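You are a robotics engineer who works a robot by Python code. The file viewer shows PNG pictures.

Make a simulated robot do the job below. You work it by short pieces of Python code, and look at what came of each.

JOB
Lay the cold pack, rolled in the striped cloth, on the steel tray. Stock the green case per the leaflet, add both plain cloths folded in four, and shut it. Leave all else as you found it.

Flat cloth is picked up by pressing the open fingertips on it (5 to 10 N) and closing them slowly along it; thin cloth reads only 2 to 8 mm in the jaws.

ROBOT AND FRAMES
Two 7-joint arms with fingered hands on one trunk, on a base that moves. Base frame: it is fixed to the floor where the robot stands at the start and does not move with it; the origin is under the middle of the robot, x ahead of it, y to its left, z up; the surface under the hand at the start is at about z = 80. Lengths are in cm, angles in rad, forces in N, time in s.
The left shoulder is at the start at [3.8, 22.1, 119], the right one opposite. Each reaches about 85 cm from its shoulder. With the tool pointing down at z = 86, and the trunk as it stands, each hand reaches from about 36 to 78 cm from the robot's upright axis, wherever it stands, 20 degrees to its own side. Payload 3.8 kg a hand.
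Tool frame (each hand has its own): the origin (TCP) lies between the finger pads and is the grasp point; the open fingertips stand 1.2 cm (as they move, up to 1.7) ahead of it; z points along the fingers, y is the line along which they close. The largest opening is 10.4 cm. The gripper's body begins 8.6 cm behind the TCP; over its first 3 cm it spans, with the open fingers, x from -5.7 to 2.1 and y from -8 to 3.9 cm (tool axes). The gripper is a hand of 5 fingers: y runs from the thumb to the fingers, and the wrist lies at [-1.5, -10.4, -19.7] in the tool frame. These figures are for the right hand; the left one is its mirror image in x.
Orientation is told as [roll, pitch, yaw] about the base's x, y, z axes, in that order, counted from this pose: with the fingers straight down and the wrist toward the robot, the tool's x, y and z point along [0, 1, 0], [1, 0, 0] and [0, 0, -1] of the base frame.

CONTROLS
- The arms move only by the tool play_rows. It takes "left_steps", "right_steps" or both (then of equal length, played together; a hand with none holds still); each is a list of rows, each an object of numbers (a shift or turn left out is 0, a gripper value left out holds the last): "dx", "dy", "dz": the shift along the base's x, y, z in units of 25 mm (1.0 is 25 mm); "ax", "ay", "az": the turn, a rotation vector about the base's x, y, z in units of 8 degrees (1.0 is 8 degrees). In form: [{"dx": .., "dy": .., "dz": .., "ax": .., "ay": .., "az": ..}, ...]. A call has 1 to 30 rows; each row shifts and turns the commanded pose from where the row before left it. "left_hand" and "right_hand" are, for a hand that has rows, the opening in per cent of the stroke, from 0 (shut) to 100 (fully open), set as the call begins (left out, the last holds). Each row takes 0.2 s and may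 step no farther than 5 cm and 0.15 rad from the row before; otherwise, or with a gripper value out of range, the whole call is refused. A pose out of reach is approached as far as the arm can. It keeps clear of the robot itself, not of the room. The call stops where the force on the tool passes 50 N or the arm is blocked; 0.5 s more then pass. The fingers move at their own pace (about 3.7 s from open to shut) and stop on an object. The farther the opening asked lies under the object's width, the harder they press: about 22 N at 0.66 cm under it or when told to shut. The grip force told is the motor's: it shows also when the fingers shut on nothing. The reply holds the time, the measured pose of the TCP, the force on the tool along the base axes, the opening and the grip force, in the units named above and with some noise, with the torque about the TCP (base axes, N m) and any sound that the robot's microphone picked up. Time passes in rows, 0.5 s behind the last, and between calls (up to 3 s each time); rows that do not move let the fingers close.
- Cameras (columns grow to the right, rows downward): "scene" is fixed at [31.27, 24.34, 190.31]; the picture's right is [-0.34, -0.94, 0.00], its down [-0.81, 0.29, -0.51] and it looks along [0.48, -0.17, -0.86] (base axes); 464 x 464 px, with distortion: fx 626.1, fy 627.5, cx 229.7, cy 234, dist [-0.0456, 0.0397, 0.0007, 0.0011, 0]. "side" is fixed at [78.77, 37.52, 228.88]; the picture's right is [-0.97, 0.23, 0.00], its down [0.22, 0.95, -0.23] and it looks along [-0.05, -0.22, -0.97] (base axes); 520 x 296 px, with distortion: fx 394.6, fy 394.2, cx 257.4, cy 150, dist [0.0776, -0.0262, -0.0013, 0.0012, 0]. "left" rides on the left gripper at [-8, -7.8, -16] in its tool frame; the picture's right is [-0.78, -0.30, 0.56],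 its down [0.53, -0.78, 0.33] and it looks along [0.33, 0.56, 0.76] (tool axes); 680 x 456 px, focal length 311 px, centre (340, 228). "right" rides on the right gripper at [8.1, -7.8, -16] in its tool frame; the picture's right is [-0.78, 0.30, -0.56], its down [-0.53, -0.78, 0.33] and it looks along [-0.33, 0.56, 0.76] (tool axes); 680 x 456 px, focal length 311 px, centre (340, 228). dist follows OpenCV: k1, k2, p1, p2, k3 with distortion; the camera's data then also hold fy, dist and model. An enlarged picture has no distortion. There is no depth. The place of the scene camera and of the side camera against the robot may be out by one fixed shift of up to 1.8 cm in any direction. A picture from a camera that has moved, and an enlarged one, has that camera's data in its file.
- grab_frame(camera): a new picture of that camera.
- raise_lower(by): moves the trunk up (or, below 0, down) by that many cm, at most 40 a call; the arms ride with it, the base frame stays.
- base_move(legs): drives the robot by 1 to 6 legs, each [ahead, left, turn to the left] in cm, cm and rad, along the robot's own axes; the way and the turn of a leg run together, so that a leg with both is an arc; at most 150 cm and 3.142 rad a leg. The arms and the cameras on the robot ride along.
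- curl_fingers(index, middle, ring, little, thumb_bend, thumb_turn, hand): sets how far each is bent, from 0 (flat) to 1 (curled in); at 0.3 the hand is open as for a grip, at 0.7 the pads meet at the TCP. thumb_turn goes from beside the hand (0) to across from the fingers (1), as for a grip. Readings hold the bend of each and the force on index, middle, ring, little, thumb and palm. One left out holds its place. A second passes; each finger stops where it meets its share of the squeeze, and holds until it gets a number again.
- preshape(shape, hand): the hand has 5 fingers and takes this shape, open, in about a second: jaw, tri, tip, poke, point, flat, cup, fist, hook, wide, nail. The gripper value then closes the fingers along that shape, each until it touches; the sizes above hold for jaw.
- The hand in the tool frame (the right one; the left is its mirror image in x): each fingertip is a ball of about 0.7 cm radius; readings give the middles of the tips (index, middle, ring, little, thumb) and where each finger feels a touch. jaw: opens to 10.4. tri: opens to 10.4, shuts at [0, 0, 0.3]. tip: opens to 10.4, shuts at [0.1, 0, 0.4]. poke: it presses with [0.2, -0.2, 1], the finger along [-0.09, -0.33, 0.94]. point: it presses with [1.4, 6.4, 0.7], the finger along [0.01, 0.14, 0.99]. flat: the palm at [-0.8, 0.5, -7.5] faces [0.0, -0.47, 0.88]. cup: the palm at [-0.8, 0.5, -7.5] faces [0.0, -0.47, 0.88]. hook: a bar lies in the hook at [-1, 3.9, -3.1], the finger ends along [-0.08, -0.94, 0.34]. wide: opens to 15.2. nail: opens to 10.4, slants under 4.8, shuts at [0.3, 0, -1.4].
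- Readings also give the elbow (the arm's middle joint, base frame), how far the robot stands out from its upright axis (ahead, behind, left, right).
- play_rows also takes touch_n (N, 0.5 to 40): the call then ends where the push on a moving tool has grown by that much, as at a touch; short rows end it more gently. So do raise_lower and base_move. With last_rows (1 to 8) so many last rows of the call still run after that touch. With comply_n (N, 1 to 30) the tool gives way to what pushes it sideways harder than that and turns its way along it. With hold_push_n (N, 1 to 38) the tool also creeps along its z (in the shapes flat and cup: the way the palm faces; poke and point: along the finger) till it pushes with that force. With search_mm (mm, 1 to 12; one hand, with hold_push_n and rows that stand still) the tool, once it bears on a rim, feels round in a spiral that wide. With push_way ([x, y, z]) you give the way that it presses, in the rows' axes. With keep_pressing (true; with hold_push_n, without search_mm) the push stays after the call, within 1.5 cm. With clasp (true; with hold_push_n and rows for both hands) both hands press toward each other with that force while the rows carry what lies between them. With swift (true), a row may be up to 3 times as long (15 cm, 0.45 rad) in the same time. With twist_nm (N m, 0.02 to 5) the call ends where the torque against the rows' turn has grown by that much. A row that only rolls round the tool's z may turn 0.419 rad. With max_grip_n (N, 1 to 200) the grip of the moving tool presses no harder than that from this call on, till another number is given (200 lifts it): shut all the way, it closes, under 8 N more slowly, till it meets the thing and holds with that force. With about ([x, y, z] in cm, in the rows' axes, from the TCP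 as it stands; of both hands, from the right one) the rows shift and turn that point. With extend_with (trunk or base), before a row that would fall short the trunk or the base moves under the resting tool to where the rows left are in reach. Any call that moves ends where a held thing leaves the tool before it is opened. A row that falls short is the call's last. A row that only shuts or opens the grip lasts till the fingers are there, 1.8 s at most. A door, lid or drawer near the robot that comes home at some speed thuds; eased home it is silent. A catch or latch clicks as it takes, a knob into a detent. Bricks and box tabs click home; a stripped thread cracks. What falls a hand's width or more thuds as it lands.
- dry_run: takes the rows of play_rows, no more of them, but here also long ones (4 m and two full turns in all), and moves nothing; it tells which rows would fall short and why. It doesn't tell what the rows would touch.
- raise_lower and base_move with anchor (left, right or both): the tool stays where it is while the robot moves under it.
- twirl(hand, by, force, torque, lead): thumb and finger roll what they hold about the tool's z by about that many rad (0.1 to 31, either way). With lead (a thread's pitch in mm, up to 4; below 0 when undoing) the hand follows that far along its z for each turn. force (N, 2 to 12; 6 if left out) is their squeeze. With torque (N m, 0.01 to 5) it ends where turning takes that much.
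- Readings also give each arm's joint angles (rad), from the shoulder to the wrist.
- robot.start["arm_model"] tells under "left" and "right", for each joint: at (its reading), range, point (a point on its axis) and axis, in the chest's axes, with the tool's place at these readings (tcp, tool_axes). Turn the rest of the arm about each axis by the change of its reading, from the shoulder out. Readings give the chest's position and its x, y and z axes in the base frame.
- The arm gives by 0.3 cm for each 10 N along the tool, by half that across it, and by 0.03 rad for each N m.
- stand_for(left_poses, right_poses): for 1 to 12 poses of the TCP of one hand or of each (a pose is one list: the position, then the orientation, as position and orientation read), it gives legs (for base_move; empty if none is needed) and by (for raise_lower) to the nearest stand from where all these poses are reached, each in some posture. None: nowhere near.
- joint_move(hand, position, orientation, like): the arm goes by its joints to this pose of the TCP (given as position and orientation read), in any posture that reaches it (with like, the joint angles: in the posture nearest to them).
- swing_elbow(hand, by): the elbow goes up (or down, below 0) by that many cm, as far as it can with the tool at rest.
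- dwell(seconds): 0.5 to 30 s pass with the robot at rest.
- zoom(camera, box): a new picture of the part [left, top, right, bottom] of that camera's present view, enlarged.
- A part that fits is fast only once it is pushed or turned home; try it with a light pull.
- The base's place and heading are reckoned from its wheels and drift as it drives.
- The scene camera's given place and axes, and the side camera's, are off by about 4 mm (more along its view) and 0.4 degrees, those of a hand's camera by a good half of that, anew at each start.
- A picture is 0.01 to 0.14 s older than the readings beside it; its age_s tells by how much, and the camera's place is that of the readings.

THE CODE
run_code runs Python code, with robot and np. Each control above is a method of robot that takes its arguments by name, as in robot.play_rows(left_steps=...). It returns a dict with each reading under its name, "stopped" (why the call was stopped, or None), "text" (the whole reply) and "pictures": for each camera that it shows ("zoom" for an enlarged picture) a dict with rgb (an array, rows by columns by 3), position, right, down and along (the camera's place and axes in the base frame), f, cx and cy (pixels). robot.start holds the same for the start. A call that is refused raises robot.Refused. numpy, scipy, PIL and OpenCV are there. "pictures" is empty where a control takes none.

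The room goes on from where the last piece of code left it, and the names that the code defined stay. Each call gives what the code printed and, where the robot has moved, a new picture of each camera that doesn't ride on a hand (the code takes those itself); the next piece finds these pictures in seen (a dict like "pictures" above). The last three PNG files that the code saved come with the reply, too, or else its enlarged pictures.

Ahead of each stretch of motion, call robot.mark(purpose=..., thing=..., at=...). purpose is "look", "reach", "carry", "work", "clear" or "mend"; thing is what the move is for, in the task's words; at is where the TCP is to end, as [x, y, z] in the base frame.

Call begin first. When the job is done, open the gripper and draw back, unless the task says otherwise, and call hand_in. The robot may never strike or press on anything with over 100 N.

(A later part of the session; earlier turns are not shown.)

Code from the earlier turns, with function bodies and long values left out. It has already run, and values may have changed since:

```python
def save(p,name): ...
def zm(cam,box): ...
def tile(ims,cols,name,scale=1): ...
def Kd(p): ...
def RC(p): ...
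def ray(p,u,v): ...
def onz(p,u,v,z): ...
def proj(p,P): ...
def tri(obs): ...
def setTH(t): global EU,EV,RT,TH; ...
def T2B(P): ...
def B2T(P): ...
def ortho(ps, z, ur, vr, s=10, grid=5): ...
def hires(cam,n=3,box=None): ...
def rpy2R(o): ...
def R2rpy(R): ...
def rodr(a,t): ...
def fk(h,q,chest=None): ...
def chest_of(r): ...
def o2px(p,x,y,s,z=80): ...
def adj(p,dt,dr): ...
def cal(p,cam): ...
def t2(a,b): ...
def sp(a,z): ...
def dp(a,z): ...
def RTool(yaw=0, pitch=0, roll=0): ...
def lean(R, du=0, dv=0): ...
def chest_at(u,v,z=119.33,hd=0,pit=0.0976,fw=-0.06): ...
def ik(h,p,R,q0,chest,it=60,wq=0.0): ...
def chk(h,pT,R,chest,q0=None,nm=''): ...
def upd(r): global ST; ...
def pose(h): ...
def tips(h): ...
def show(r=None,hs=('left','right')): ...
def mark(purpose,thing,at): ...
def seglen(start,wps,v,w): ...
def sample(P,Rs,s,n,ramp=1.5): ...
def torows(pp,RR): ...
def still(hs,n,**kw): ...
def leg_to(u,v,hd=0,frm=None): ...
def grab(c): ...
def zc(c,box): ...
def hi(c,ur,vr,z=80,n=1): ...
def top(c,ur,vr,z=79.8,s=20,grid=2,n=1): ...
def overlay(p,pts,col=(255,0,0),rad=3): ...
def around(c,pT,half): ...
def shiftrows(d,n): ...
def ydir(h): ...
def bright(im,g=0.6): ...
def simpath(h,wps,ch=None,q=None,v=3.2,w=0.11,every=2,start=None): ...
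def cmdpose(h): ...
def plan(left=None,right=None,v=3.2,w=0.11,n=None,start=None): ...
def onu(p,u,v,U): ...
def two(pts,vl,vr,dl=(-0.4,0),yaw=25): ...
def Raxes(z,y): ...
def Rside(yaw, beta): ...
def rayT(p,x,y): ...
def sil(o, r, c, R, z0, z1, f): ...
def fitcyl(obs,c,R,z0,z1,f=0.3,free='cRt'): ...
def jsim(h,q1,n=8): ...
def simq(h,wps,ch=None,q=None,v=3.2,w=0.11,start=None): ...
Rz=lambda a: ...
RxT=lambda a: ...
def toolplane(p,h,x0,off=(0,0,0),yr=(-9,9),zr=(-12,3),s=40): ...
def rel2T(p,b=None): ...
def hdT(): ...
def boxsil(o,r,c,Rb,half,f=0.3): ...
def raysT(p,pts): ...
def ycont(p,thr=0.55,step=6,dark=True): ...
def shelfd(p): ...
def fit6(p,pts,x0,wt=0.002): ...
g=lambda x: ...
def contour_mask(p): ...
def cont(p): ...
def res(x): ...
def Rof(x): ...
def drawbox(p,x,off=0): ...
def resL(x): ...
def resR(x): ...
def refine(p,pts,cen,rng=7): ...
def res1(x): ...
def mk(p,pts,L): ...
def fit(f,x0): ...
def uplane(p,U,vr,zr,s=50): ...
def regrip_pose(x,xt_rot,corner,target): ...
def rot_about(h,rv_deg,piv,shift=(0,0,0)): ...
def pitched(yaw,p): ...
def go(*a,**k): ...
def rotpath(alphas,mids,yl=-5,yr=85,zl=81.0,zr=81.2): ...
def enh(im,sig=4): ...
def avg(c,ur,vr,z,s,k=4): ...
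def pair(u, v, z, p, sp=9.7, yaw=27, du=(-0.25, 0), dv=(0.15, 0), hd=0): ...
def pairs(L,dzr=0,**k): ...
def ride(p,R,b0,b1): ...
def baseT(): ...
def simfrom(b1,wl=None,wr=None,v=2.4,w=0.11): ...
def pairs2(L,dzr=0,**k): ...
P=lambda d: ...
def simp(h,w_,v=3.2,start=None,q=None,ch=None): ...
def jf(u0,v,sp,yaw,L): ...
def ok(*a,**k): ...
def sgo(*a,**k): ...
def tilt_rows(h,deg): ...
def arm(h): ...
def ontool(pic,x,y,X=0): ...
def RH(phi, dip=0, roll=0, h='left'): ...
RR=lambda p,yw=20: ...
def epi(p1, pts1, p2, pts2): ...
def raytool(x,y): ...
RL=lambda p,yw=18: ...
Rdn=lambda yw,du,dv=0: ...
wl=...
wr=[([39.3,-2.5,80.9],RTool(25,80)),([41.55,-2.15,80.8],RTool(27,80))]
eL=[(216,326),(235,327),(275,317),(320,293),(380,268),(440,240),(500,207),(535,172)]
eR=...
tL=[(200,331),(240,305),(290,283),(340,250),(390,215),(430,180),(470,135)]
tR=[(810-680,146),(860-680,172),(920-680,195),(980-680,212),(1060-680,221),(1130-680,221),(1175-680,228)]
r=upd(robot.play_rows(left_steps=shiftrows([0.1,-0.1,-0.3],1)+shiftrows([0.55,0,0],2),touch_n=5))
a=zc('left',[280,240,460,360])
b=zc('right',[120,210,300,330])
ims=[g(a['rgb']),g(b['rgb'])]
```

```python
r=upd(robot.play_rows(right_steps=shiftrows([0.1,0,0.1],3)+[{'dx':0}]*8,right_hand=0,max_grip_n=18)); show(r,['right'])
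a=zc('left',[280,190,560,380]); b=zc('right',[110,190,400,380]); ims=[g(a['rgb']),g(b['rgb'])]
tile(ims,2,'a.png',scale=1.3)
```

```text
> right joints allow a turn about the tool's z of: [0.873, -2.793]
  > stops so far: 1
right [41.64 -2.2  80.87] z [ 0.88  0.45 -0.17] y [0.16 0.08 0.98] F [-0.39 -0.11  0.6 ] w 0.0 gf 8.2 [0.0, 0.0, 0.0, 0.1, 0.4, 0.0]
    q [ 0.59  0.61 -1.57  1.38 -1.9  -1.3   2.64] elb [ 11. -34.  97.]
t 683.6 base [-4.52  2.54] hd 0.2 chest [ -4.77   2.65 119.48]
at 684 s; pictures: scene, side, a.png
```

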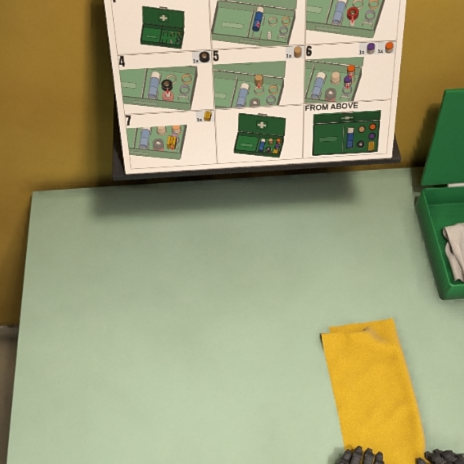

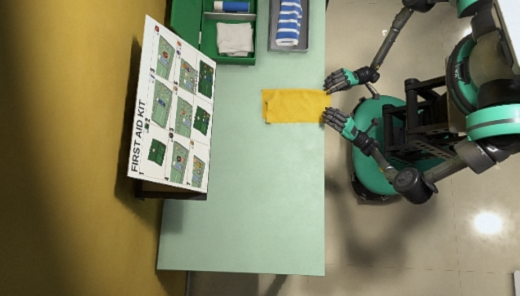

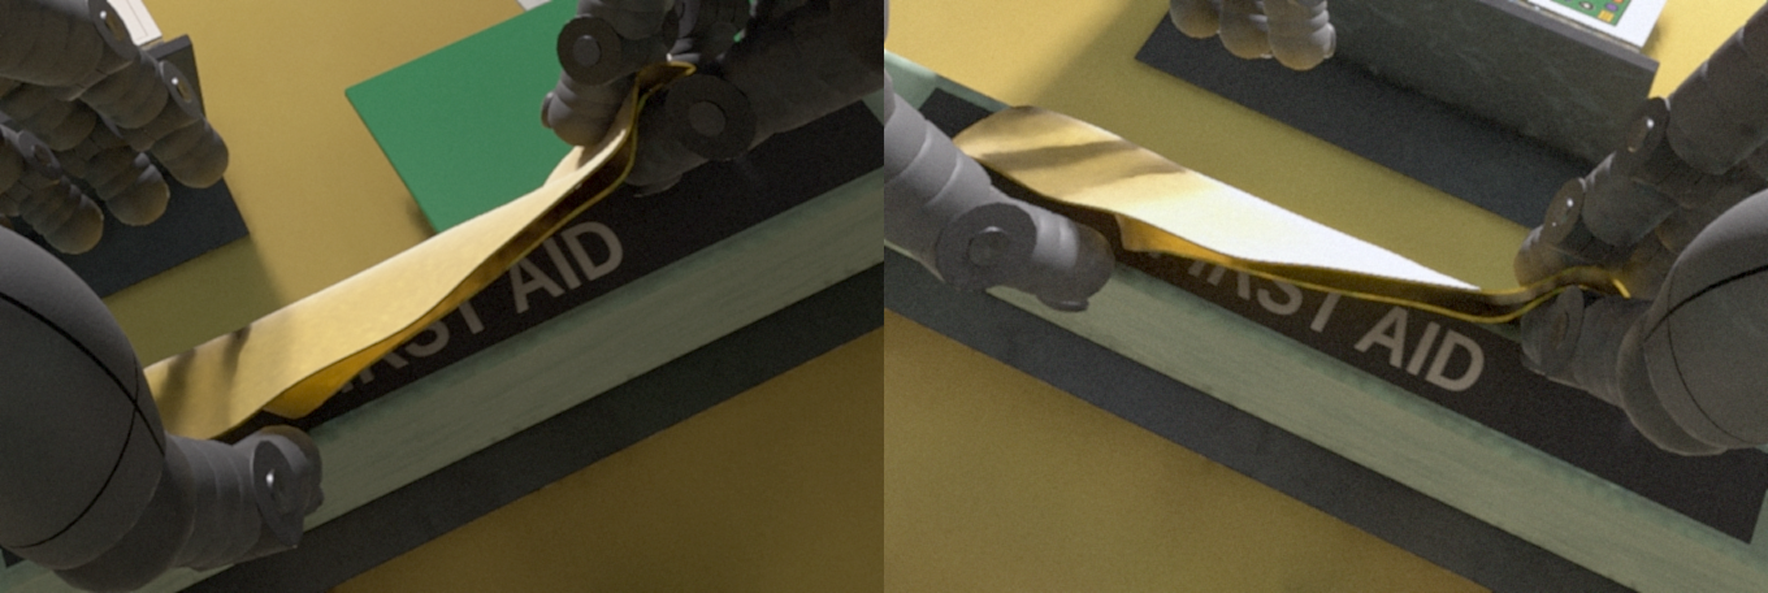

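```python
X,e=tri([(a,298/1.3,418/1.3),(b,(1122-884)/1.3,247/1.3)]); print(B2T(X),e)
X,e=tri([(a,283/1.3,464/1.3),(b,(1076-884)/1.3,262/1.3)]); print('thumb',B2T(X),e,tips('left')[4])
X,e=tri([(a,190/1.3,152/1.3),(b,(1302-884)/1.3,38/1.3)]); print('index',B2T(X),e,tips('left')[0])
X,e=tri([(a,590/1.3,112/1.3),(b,(1548-884)/1.3,262/1.3)]); print('r index',B2T(X),e,tips('right')[0])
tile([top('side',(36,50),(-8,14),s=40,grid=1)],1,'b.png')
```

```text
[42.4   6.6  77.97] [0.18, 0.18]
thumb [42.36  7.22 77.33] [0.18, 0.18] [41.57  7.34 77.03]
index [43.5   6.26 84.35] [0.09, 0.09] [42.42  6.19 83.79]
r index [41.81 -1.54 81.06] [0.22, 0.22] [41.8  -1.51 81.02]
at 684 s; pictures: b.png
```

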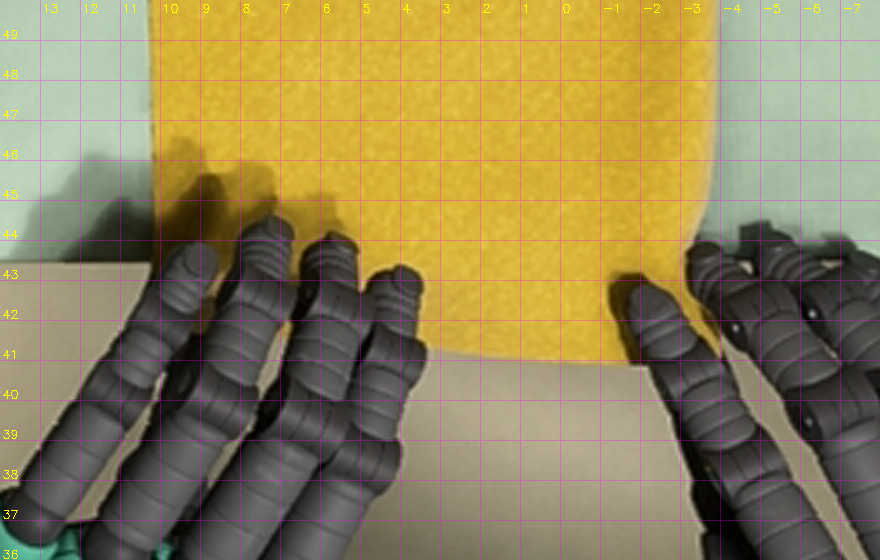

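```python
r=upd(robot.play_rows(left_steps=shiftrows([0,-0.3,-0.25],1)+shiftrows([0.05,-1.05,0],3),right_steps=shiftrows([0,0,0.9],4),touch_n=5)); show(r)
a=zc('left',[280,190,560,380]); b=zc('right',[110,190,400,380]); ims=[g(a['rgb']),g(b['rgb'])]
tile(ims,2,'a.png',scale=1.3)
```

```text
> left joints allow a turn about the tool's z of: [2.094, -0.873]
  > right joints allow a turn about the tool's z of: [0.873, -2.967]
  > stops so far: 1
left [41.85  5.89 80.32] z [ 0.88 -0.44 -0.18] y [ 0.16 -0.08  0.98] F [-0.74 -2.18 -1.8 ] w 5.34 gf 0.0 [0.0, 0.1, 0.0, 0.0, 0.1, 0.0]
    q [ 0.9   0.49 -2.05  1.34 -1.53 -1.55  2.59] elb [18. 36. 99.]
right [41.66 -2.2  81.74] z [ 0.88  0.45 -0.17] y [0.16 0.08 0.98] F [0. 0. 0.] w 0.0 gf 10.1 [0.0, 0.0, 0.0, 0.1, 0.1, 0.0]
    q [ 0.59  0.64 -1.56  1.43 -1.89 -1.29  2.62] elb [ 11. -34.  97.]
t 684.9 base [-4.52  2.54] hd 0.2 chest [ -4.77   2.65 119.48]
at 685 s; pictures: scene, side, a.png
```

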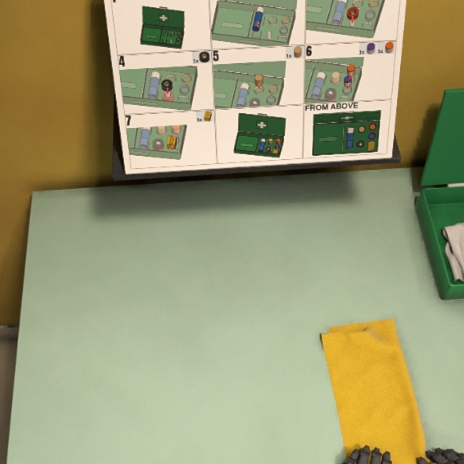

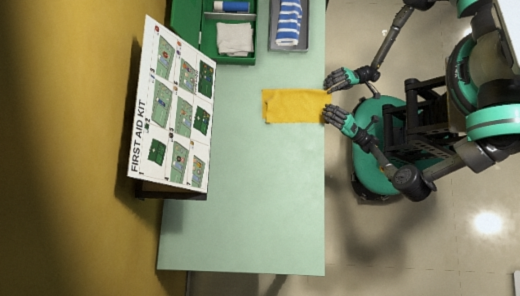

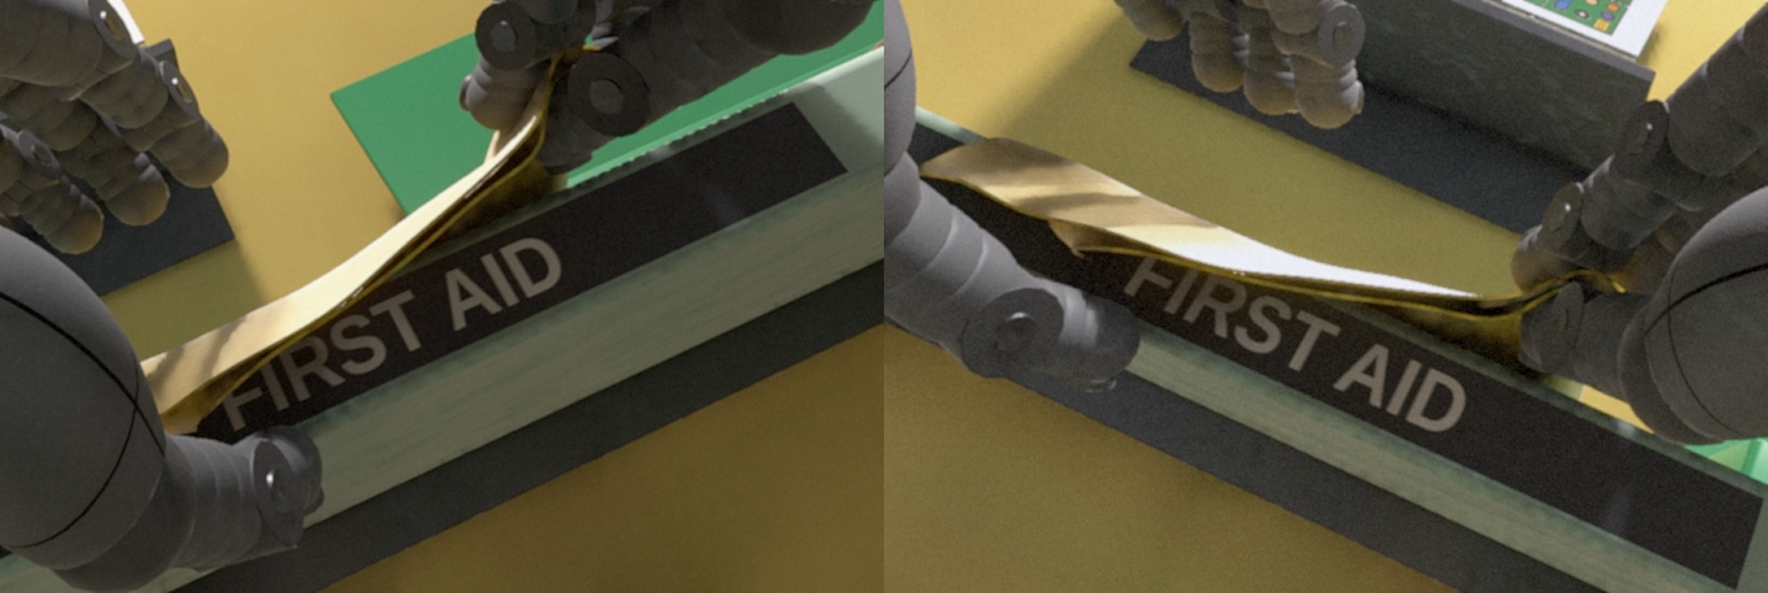

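```python
r=upd(robot.play_rows(left_steps=shiftrows([-0.3,0.3,0.65],4)+[{'dx':0}]*7,left_hand=0,max_grip_n=18,touch_n=12)); show(r)
a=zc('left',[280,190,560,380]); b=zc('right',[110,190,400,380]); ims=[g(a['rgb']),g(b['rgb'])]
tile(ims,2,'a.png',scale=1.3)
vc=(pose('left')[0][1]+pose('right')[0][1])/2; sp=pose('left')[0][1]-pose('right')[0][1]-0.15; print(vc,sp)
wl,wr=pairs([(41.6,vc,83,80),(44,vc,90,72),(49,vc,102,56),(52,vc,116,42)],sp=sp,yaw=27,du=(-0.1,0))
simp('left',wl,v=2.6); simp('right',wr,v=2.6); ok(wl,wr,v=2.4)
```

```text
> left joints allow a turn about the tool's z of: [2.094, -0.873]
  > stops so far: 1
left [41.48  6.2  80.95] z [ 0.88 -0.44 -0.18] y [ 0.16 -0.08  0.98] F [-1.11 -4.57 -1.5 ] w 0.0 gf 18.3 [0.0, 0.0, 0.1, 0.0, 2.8, 0.0]
    q [ 0.91  0.52 -2.05  1.39 -1.54 -1.55  2.57] elb [ 18.  37. 100.]
right [41.64 -2.2  81.74] z [ 0.88  0.45 -0.17] y [0.16 0.08 0.98] F [0.26 0.18 0.3 ] w 0.0 gf 18.0 [0.0, 0.0, 0.1, 0.1, 0.0, 0.0]
    q [ 0.59  0.63 -1.56  1.43 -1.89 -1.29  2.62] elb [ 11. -34.  97.]
t 687.6 base [-4.52  2.54] hd 0.2 chest [ -4.79   2.64 119.48]
1.999176984005159 8.254919753180081
left n 17 end [ 1.91  0.94 -1.75  2.14  0.26 -0.77  1.8 ] E 0.00 dq 0.18 mg [1.06 0.92 0.51 0.32 1.32 0.46 0.43] j6 -1.55..-0.77 wr [ 33.3  17.2 121.8] elb [ 18.  47. 123.]
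right n 17 end [ 1.45  0.95 -1.26  2.15  0.34 -0.81  1.47] E 0.00 dq 0.20 mg [1.52 1.04 1.   0.32 0.97 0.72 0.38] j6 -1.29..-0.73 wr [ 33.4 -13.1 121.8] elb [ 18. -42. 116.]
17 rows; ['every row is in reach']
at 689 s; pictures: scene, side, a.png
```

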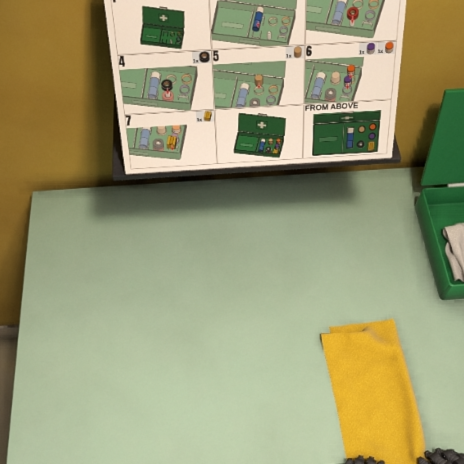

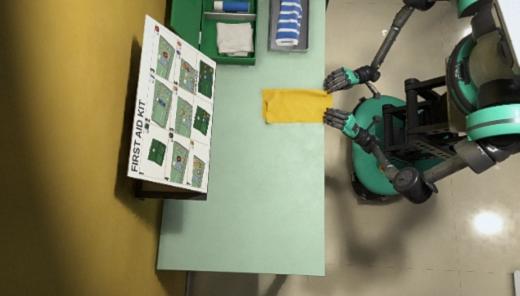

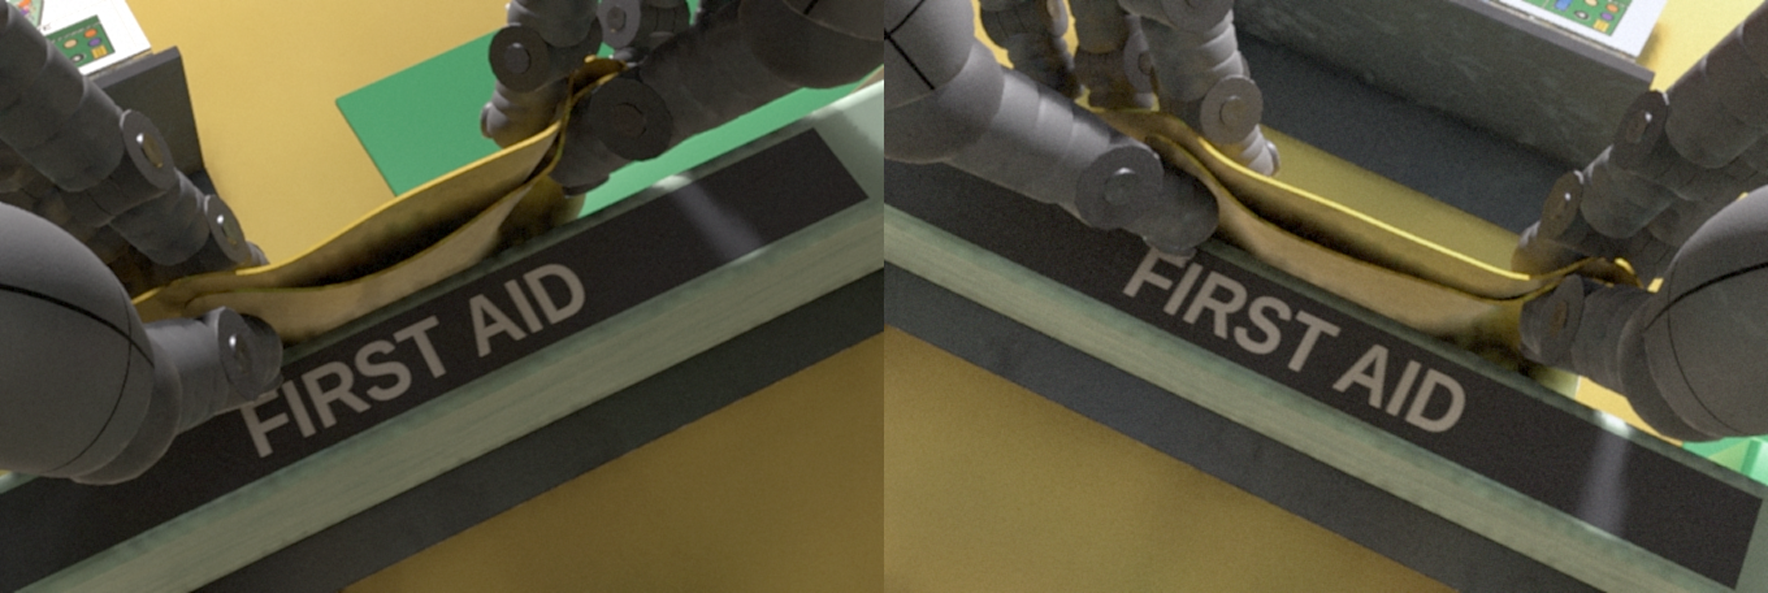

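```python
mark('carry','yellow cloth',[74,-23,116])
r=go(wl,wr,v=2.4)
a=grab('left'); b=grab('right')
tile([g(a['rgb']),g(b['rgb'])],2,'a.png')
A=around('scene',[54,3,98],22); B=around('side',[54,3,98],22)
tile([A['rgb'],B['rgb']],2,'b.png',scale=1.5)
```

```text
> left joints allow a turn about the tool's z of: [5.934, -2.094]
  > right joints allow a turn about the tool's z of: [2.094, -0.698]
  > stops so far: 1
left [ 52.02   6.32 115.95] z [ 0.59 -0.44 -0.68] y [ 0.73 -0.08  0.68] F [-0.26 -1.32 -1.2 ] w 0.0 gf 8.4 [0.0, 0.0, 0.0, 0.0, 0.0, 0.1]
    q [ 1.94  0.94 -1.78  2.14  0.25 -0.77  1.83] elb [ 18.  47. 124.]
right [ 52.    -2.05 116.04] z [ 0.59  0.45 -0.68] y [0.73 0.08 0.68] F [ 0.12 -0.07  0.  ] w 0.0 gf 17.6 [0.0, 0.1, 0.0, 0.0, 0.0, 0.0]
    q [ 1.47  0.95 -1.28  2.15  0.34 -0.81  1.48] elb [ 18. -42. 116.]
t 692.4 base [-4.52  2.54] hd 0.2 chest [ -4.72   2.65 119.45]
at 693 s; pictures: scene, side, a.png, b.png
```

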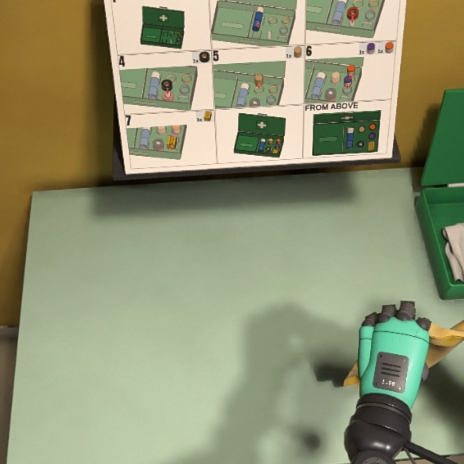

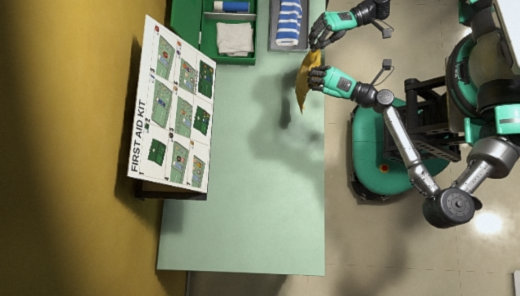

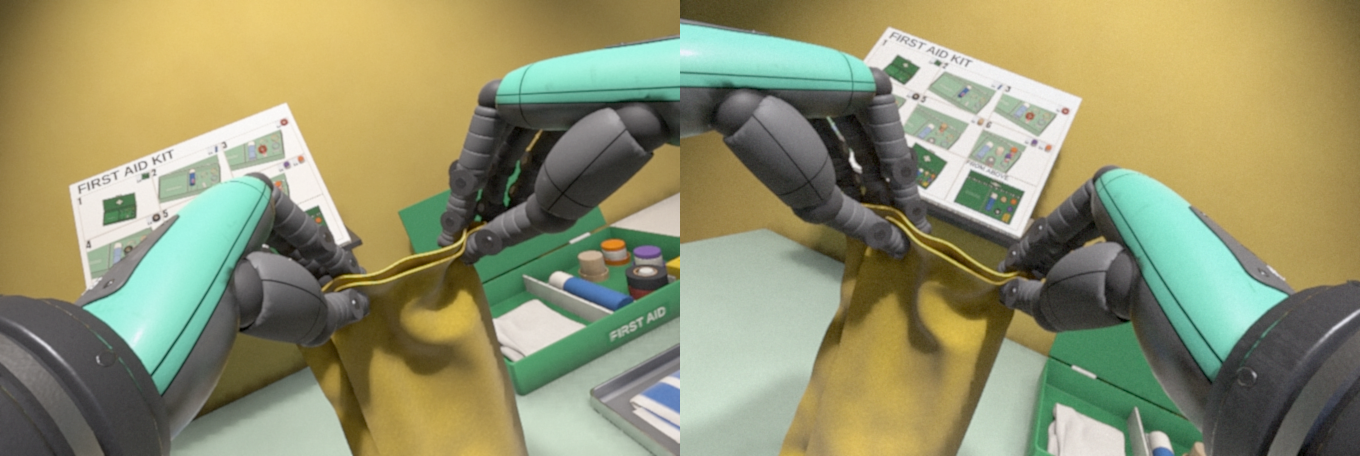

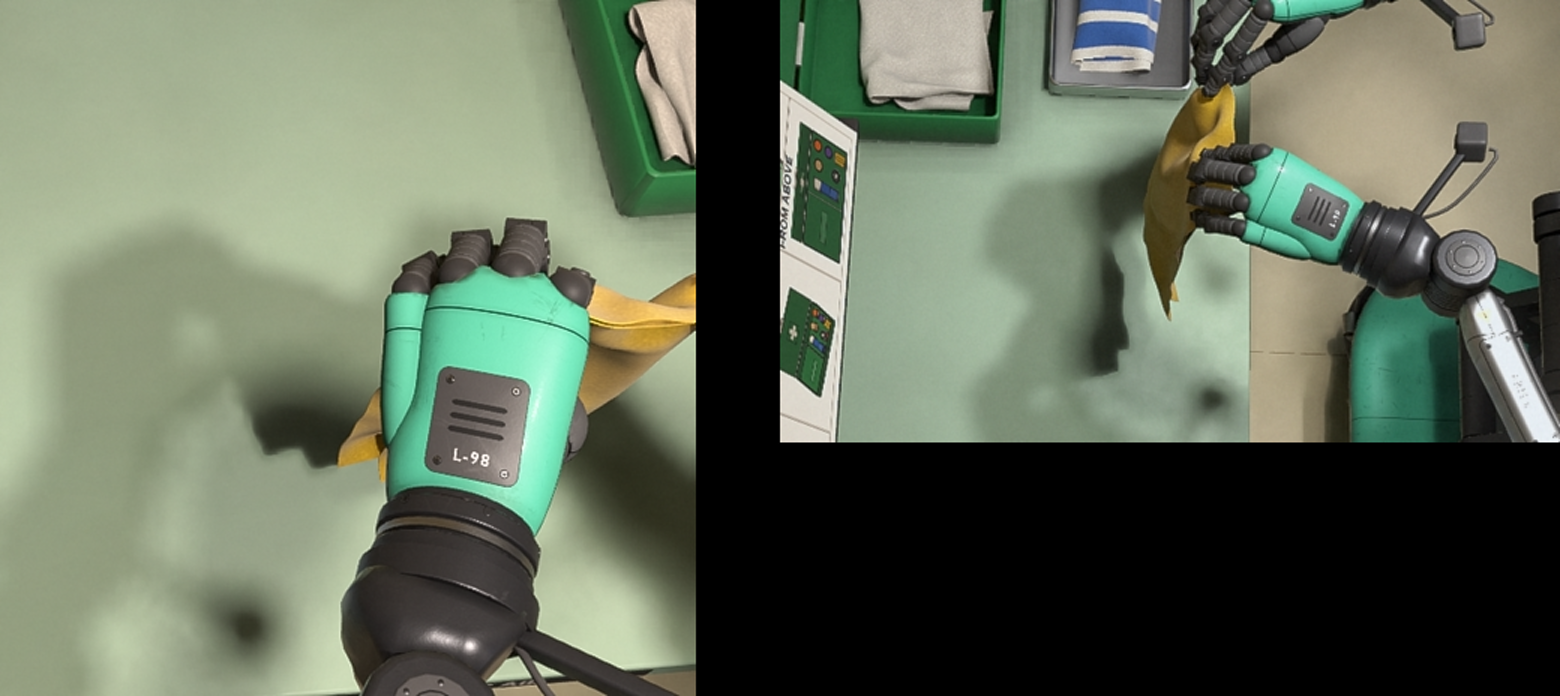

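```python
for s_,d_ in(((338,466),(1170,320)),((381,481),(1177,300))):
    X,e=tri([(A,s_[0]/1.5,s_[1]/1.5),(B,d_[0]/1.5-520,d_[1]/1.5)]); print(B2T(X),e)
tile([g(top('side',(68,96),(-36,-10),z=81.5,s=28,grid=2)),g(top('scene',(68,96),(-36,-10),z=81.5,s=28,grid=2))],2,'b.png')
b=zc('right',[340,300,680,456]); a=zc('left',[470,230,680,400]); tile([g(a['rgb']),g(b['rgb'])],2,'a.png')
```

```text
[53.2  10.89 91.22] [0.01, 0.01]
[52.44  8.47 90.37] [0.03, 0.03]
at 693 s; pictures: b.png, a.png
```

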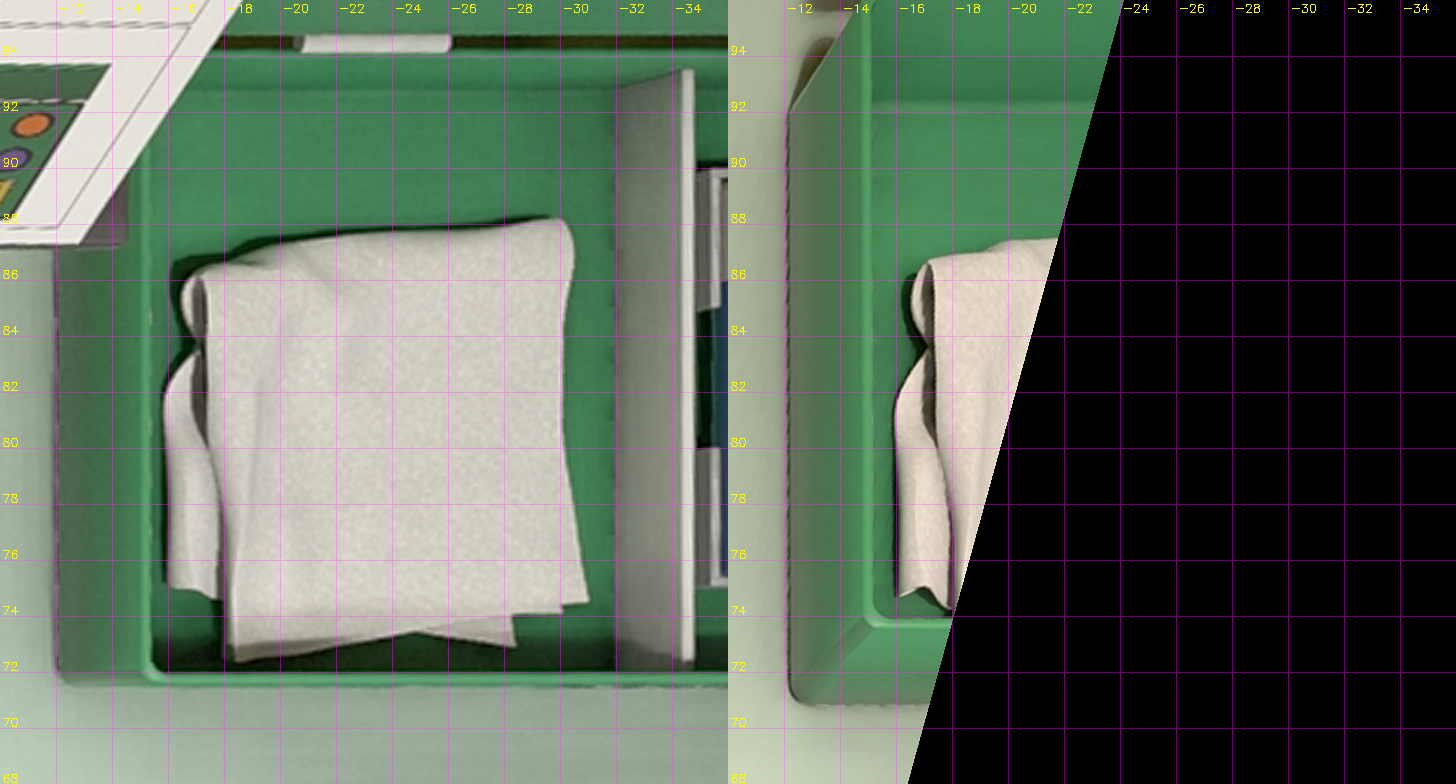

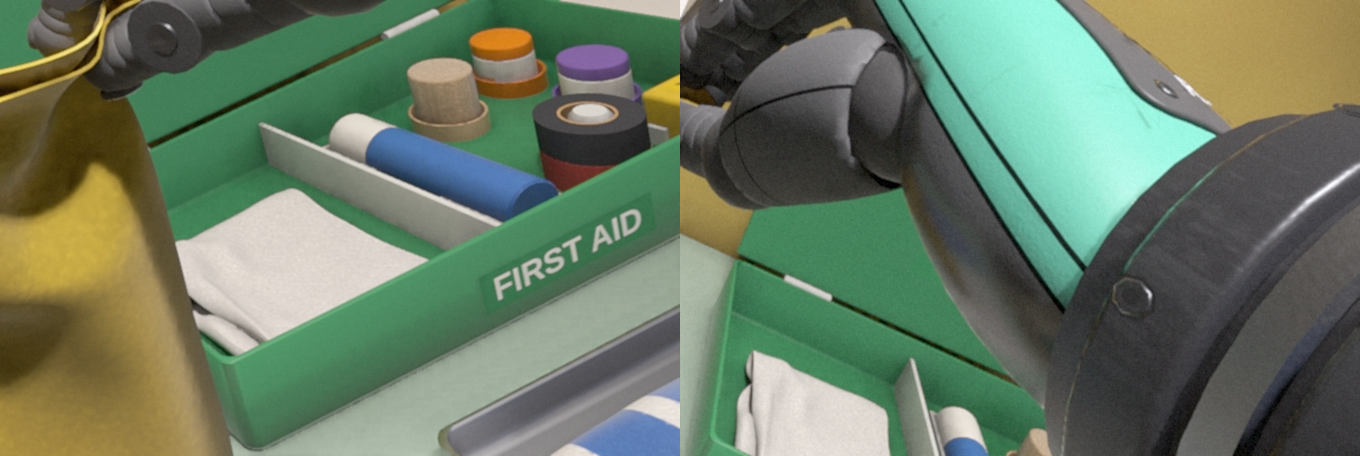

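```python
r=upd(robot.base_move(legs=[leg_to(16.8,-23.8,0)])); show(r)
tile([g(top('side',(64,98),(-38,-8),z=90.5,s=22,grid=2))],1,'b.png')
a=grab('left'); b=grab('right')
tile([g(a['rgb']),g(b['rgb'])],2,'a.png')
```

```text
> stops so far: 1
left [ 73.6  -20.77 116.01] z [ 0.59 -0.45 -0.67] y [ 0.72 -0.08  0.68] F [-0.35 -1.34 -0.9 ] w 0.0 gf 8.3 [0.1, 0.1, 0.1, 0.0, 0.1, 0.0]
    q [ 1.94  0.93 -1.78  2.14  0.25 -0.77  1.83] elb [ 40.  20. 124.]
right [ 73.54 -29.11 116.04] z [ 0.59  0.44 -0.67] y [0.73 0.07 0.68] F [0.26 0.18 0.1 ] w 0.0 gf 17.9 [0.0, 0.1, 0.1, 0.0, 0.0, 0.1]
    q [ 1.47  0.95 -1.28  2.15  0.33 -0.81  1.49] elb [ 39. -69. 116.]
t 696.1 base [ 16.98 -24.26] hd -0.5 chest [ 16.81 -24.12 119.41]
at 697 s; pictures: scene, side, b.png, a.png
```

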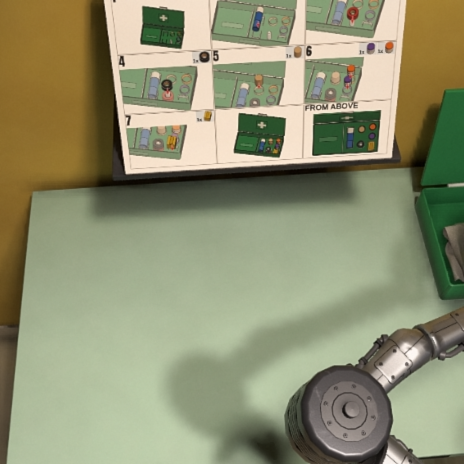

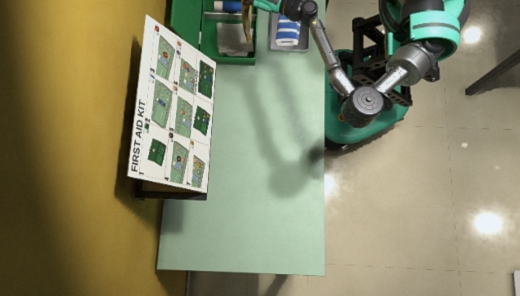

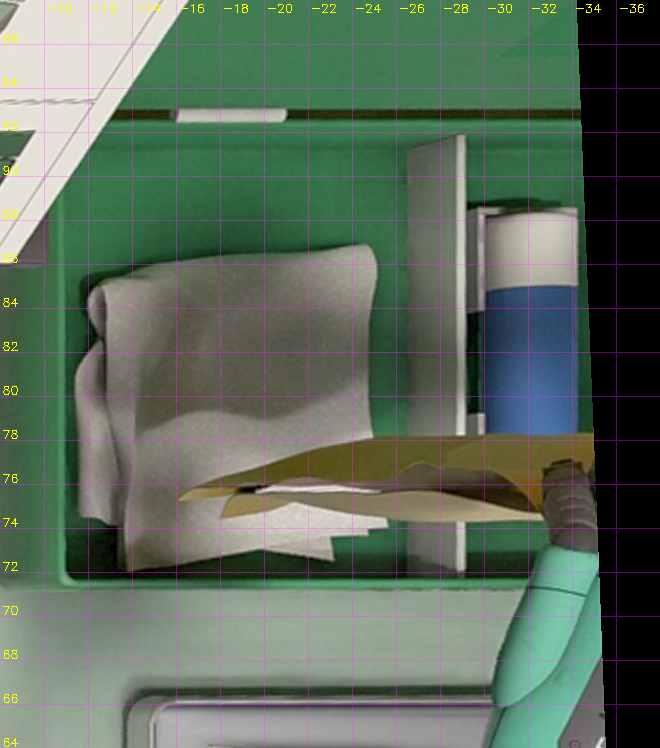

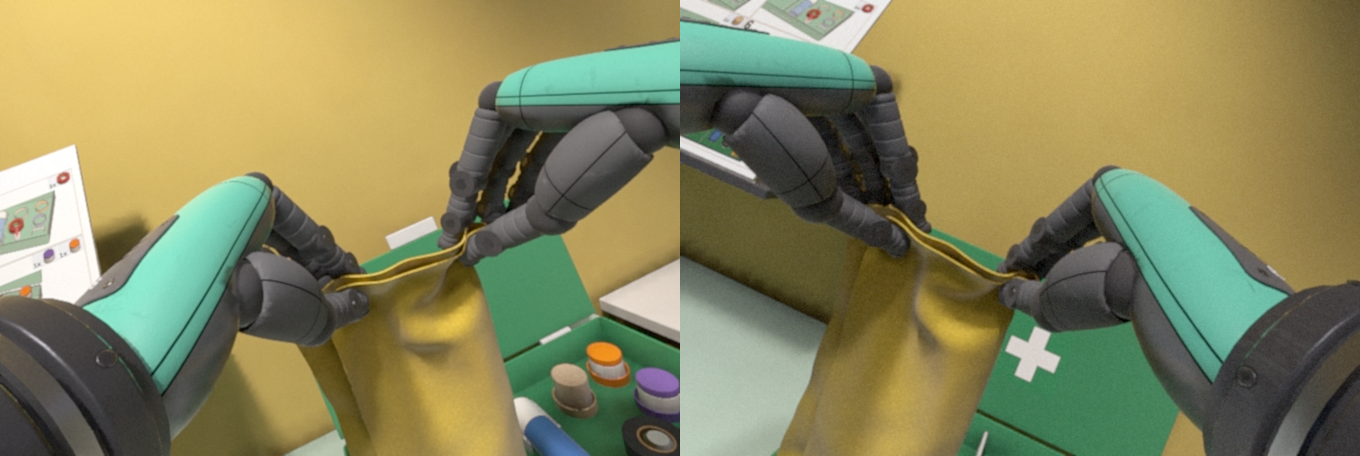

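```python
wl,wr=pairs([(72.9,-24.9,113,37),(73.1,-24.9,109.8,33),(74.4,-24.9,107.3,30),(78.8,-24.9,102.8,28),(84.2,-24.8,97.4,25),(88,-24.7,93.6,24),(89.3,-24.6,92.2,24)],sp=sp,yaw=27,du=(-0.1,0))
simp('left',wl,v=1.8); simp('right',wr,v=1.8)
mark('work','yellow cloth',[89.3,-24.6,92.2])
r=sgo(wl,wr,v=1.6)
a=grab('left'); b=grab('right')
tile([g(a['rgb']),g(b['rgb'])],2,'a.png',scale=1.3)
tile([g(top('side',(68,98),(-38,-8),z=82,s=24,grid=2)),g(top('scene',(68,98),(-38,-8),z=82,s=24,grid=2))],2,'b.png')
```

```text
left n 20 end [ 1.56  0.46 -1.89  1.16  0.3  -0.23  1.85] E 0.00 dq 0.09 mg [1.03 0.86 0.67 0.36 2.51 1.24 1.15] j6 -0.77..-0.23 wr [ 73.3  -9.4 103.5] elb [ 48.   8. 115.]
right n 20 end [ 1.37  0.48 -1.55  1.14  0.61 -0.28  1.26] E 0.00 dq 0.10 mg [1.5  0.88 1.01 0.36 2.25 1.19 1.52] j6 -0.82..-0.28 wr [ 73.4 -39.7 103.5] elb [ 47. -57. 111.]
21 rows; ['every row is in reach']
  > left joints allow a turn about the tool's z of: [1.047, -1.571]
  > right joints allow a turn about the tool's z of: [1.571, -0.873]
  > stops so far: 1
left [ 89.18 -20.41  92.22] z [ 0.35 -0.45 -0.82] y [ 0.9  -0.08  0.42] F [-0.19 -1.19 -0.6 ] w 0.0 gf 8.5 [0.0, 0.0, 0.0, 0.0, 0.0, 0.1]
    q [ 1.55  0.47 -1.87  1.16  0.3  -0.24  1.83] elb [ 48.   8. 115.]
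right [ 89.29 -28.76  92.18] z [ 0.35  0.44 -0.83] y [0.9  0.08 0.42] F [0.17 0.15 0.2 ] w 0.0 gf 17.5 [0.0, 0.0, 0.1, 0.0, 0.0, 0.0]
    q [ 1.36  0.48 -1.54  1.15  0.6  -0.29  1.26] elb [ 47. -57. 111.]
t 701.6 base [ 16.98 -24.26] hd -0.5 chest [ 16.84 -24.15 119.41]
at 702 s; pictures: scene, side, a.png, b.png
```

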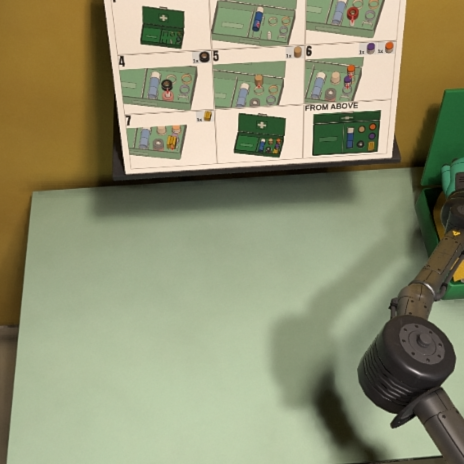

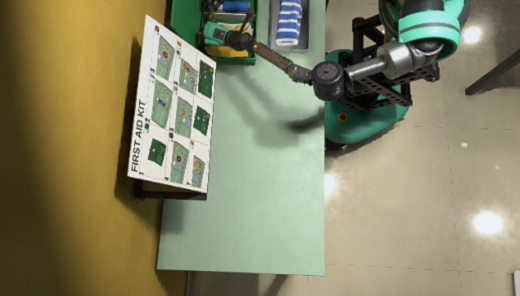

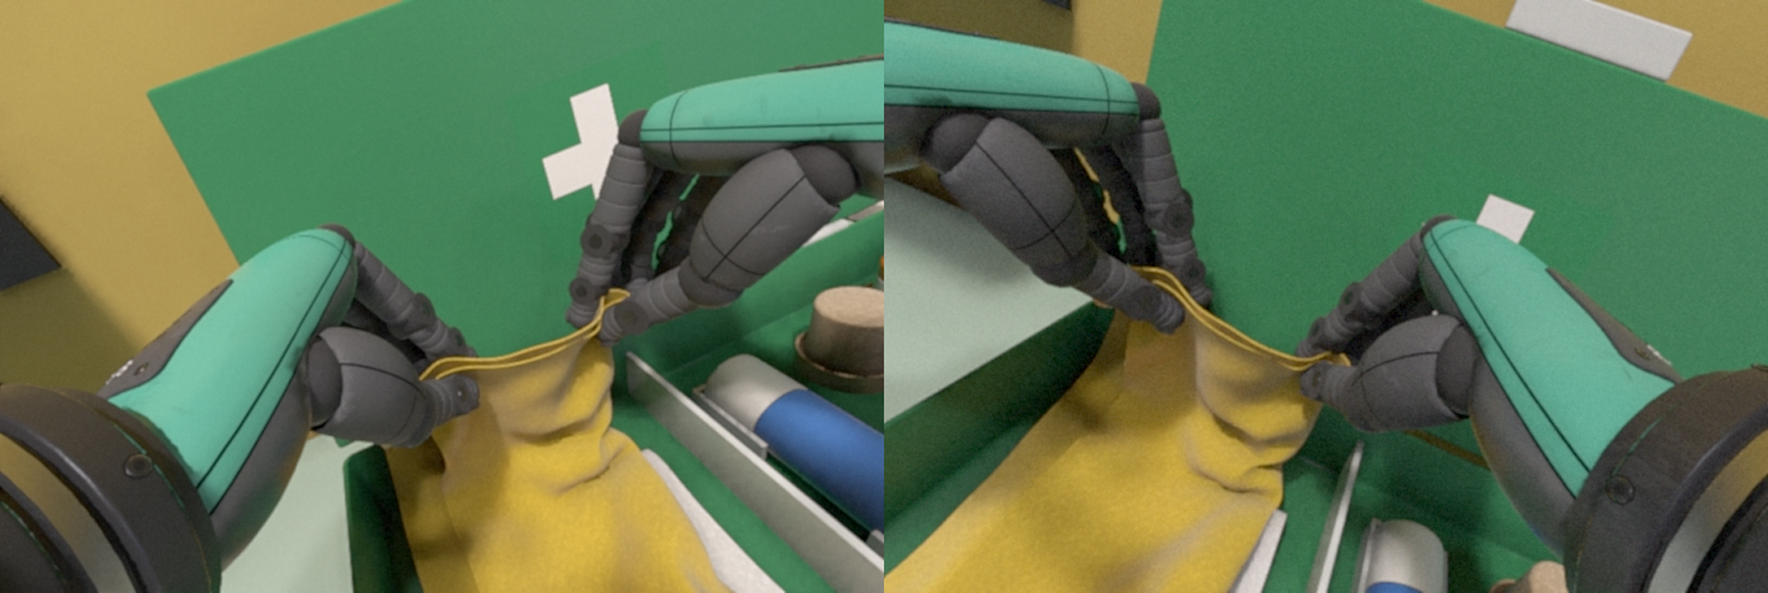

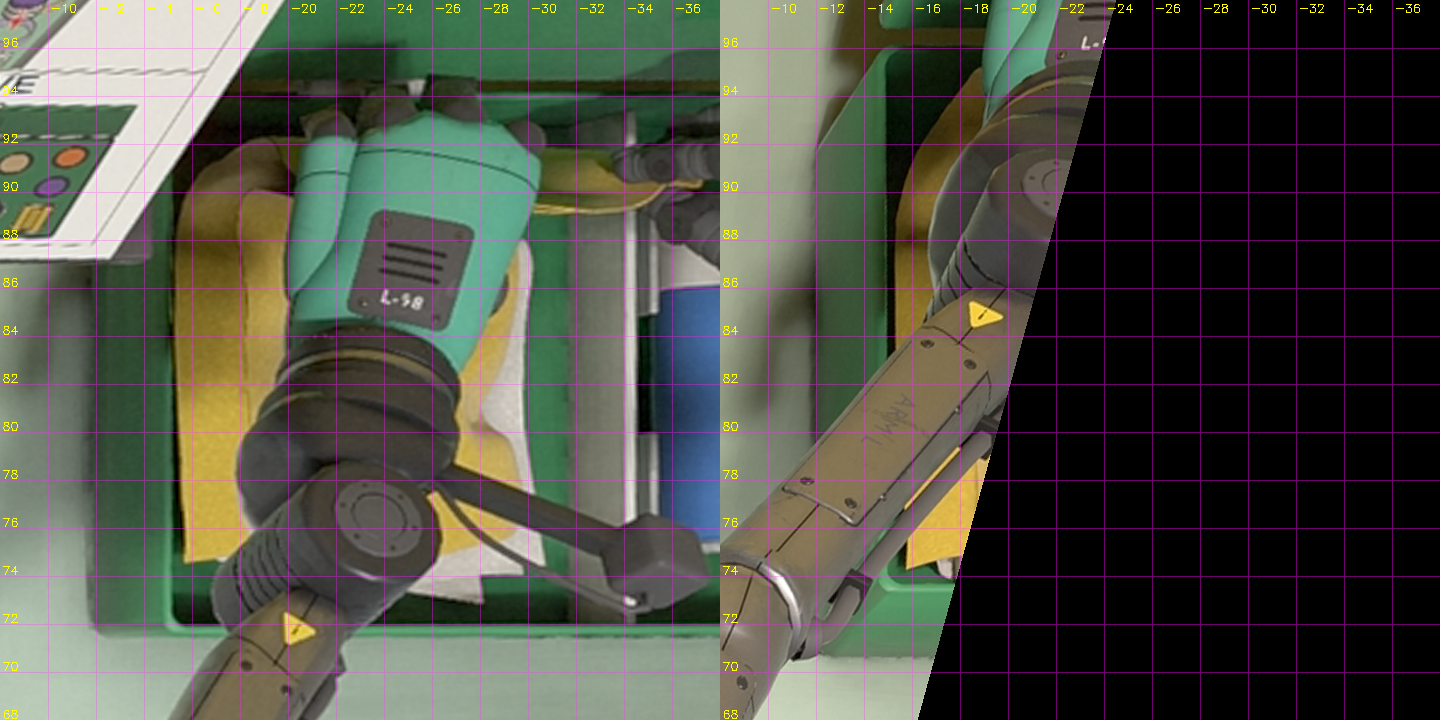

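```python
wl,wr=pairs([(87,-24.4,92.3,26),(83.4,-24.2,91.9,30),(80.1,-24,90,35),(78.3,-23.9,88.5,38)],sp=sp,yaw=27,du=(-0.3,0))
mark('work','yellow cloth',[77.3,-23.9,87.2])
r=sgo(wl,wr,v=1.5)
a=grab('left'); b=grab('right')
tile([g(a['rgb']),g(b['rgb'])],2,'a.png',scale=1.3)
tile([g(top('side',(68,94),(-38,-8),z=83,s=28,grid=2))],1,'b.png')
```

```text
10 rows; ['every row is in reach']
  > left joints allow a turn about the tool's z of: [0.349, -3.316]
  > right joints allow a turn about the tool's z of: [3.316, -5.411]
  > stops so far: 1
left [ 78.04 -19.55  88.46] z [ 0.54 -0.45 -0.72] y [ 0.78 -0.07  0.63] F [-0.41 -1.15 -0.9 ] w 0.0 gf 8.2 [0.1, 0.0, 0.1, 0.0, 0.0, 0.0]
    q [ 1.05  0.76 -1.48  1.68 -0.56 -0.55  2.1 ] elb [ 40.  16. 106.]
right [ 78.33 -28.07  88.56] z [ 0.53  0.45 -0.72] y [0.78 0.08 0.63] F [ 0.03 -0.1   0.4 ] w 0.0 gf 17.6 [0.0, 0.1, 0.0, 0.1, 0.0, 0.0]
    q [ 0.72  0.63 -1.04  1.65 -0.37 -0.42  1.59] elb [ 37. -62. 100.]
t 704.1 base [ 16.98 -24.26] hd -0.5 chest [ 16.86 -24.16 119.39]
at 704 s; pictures: scene, side, a.png, b.png
```

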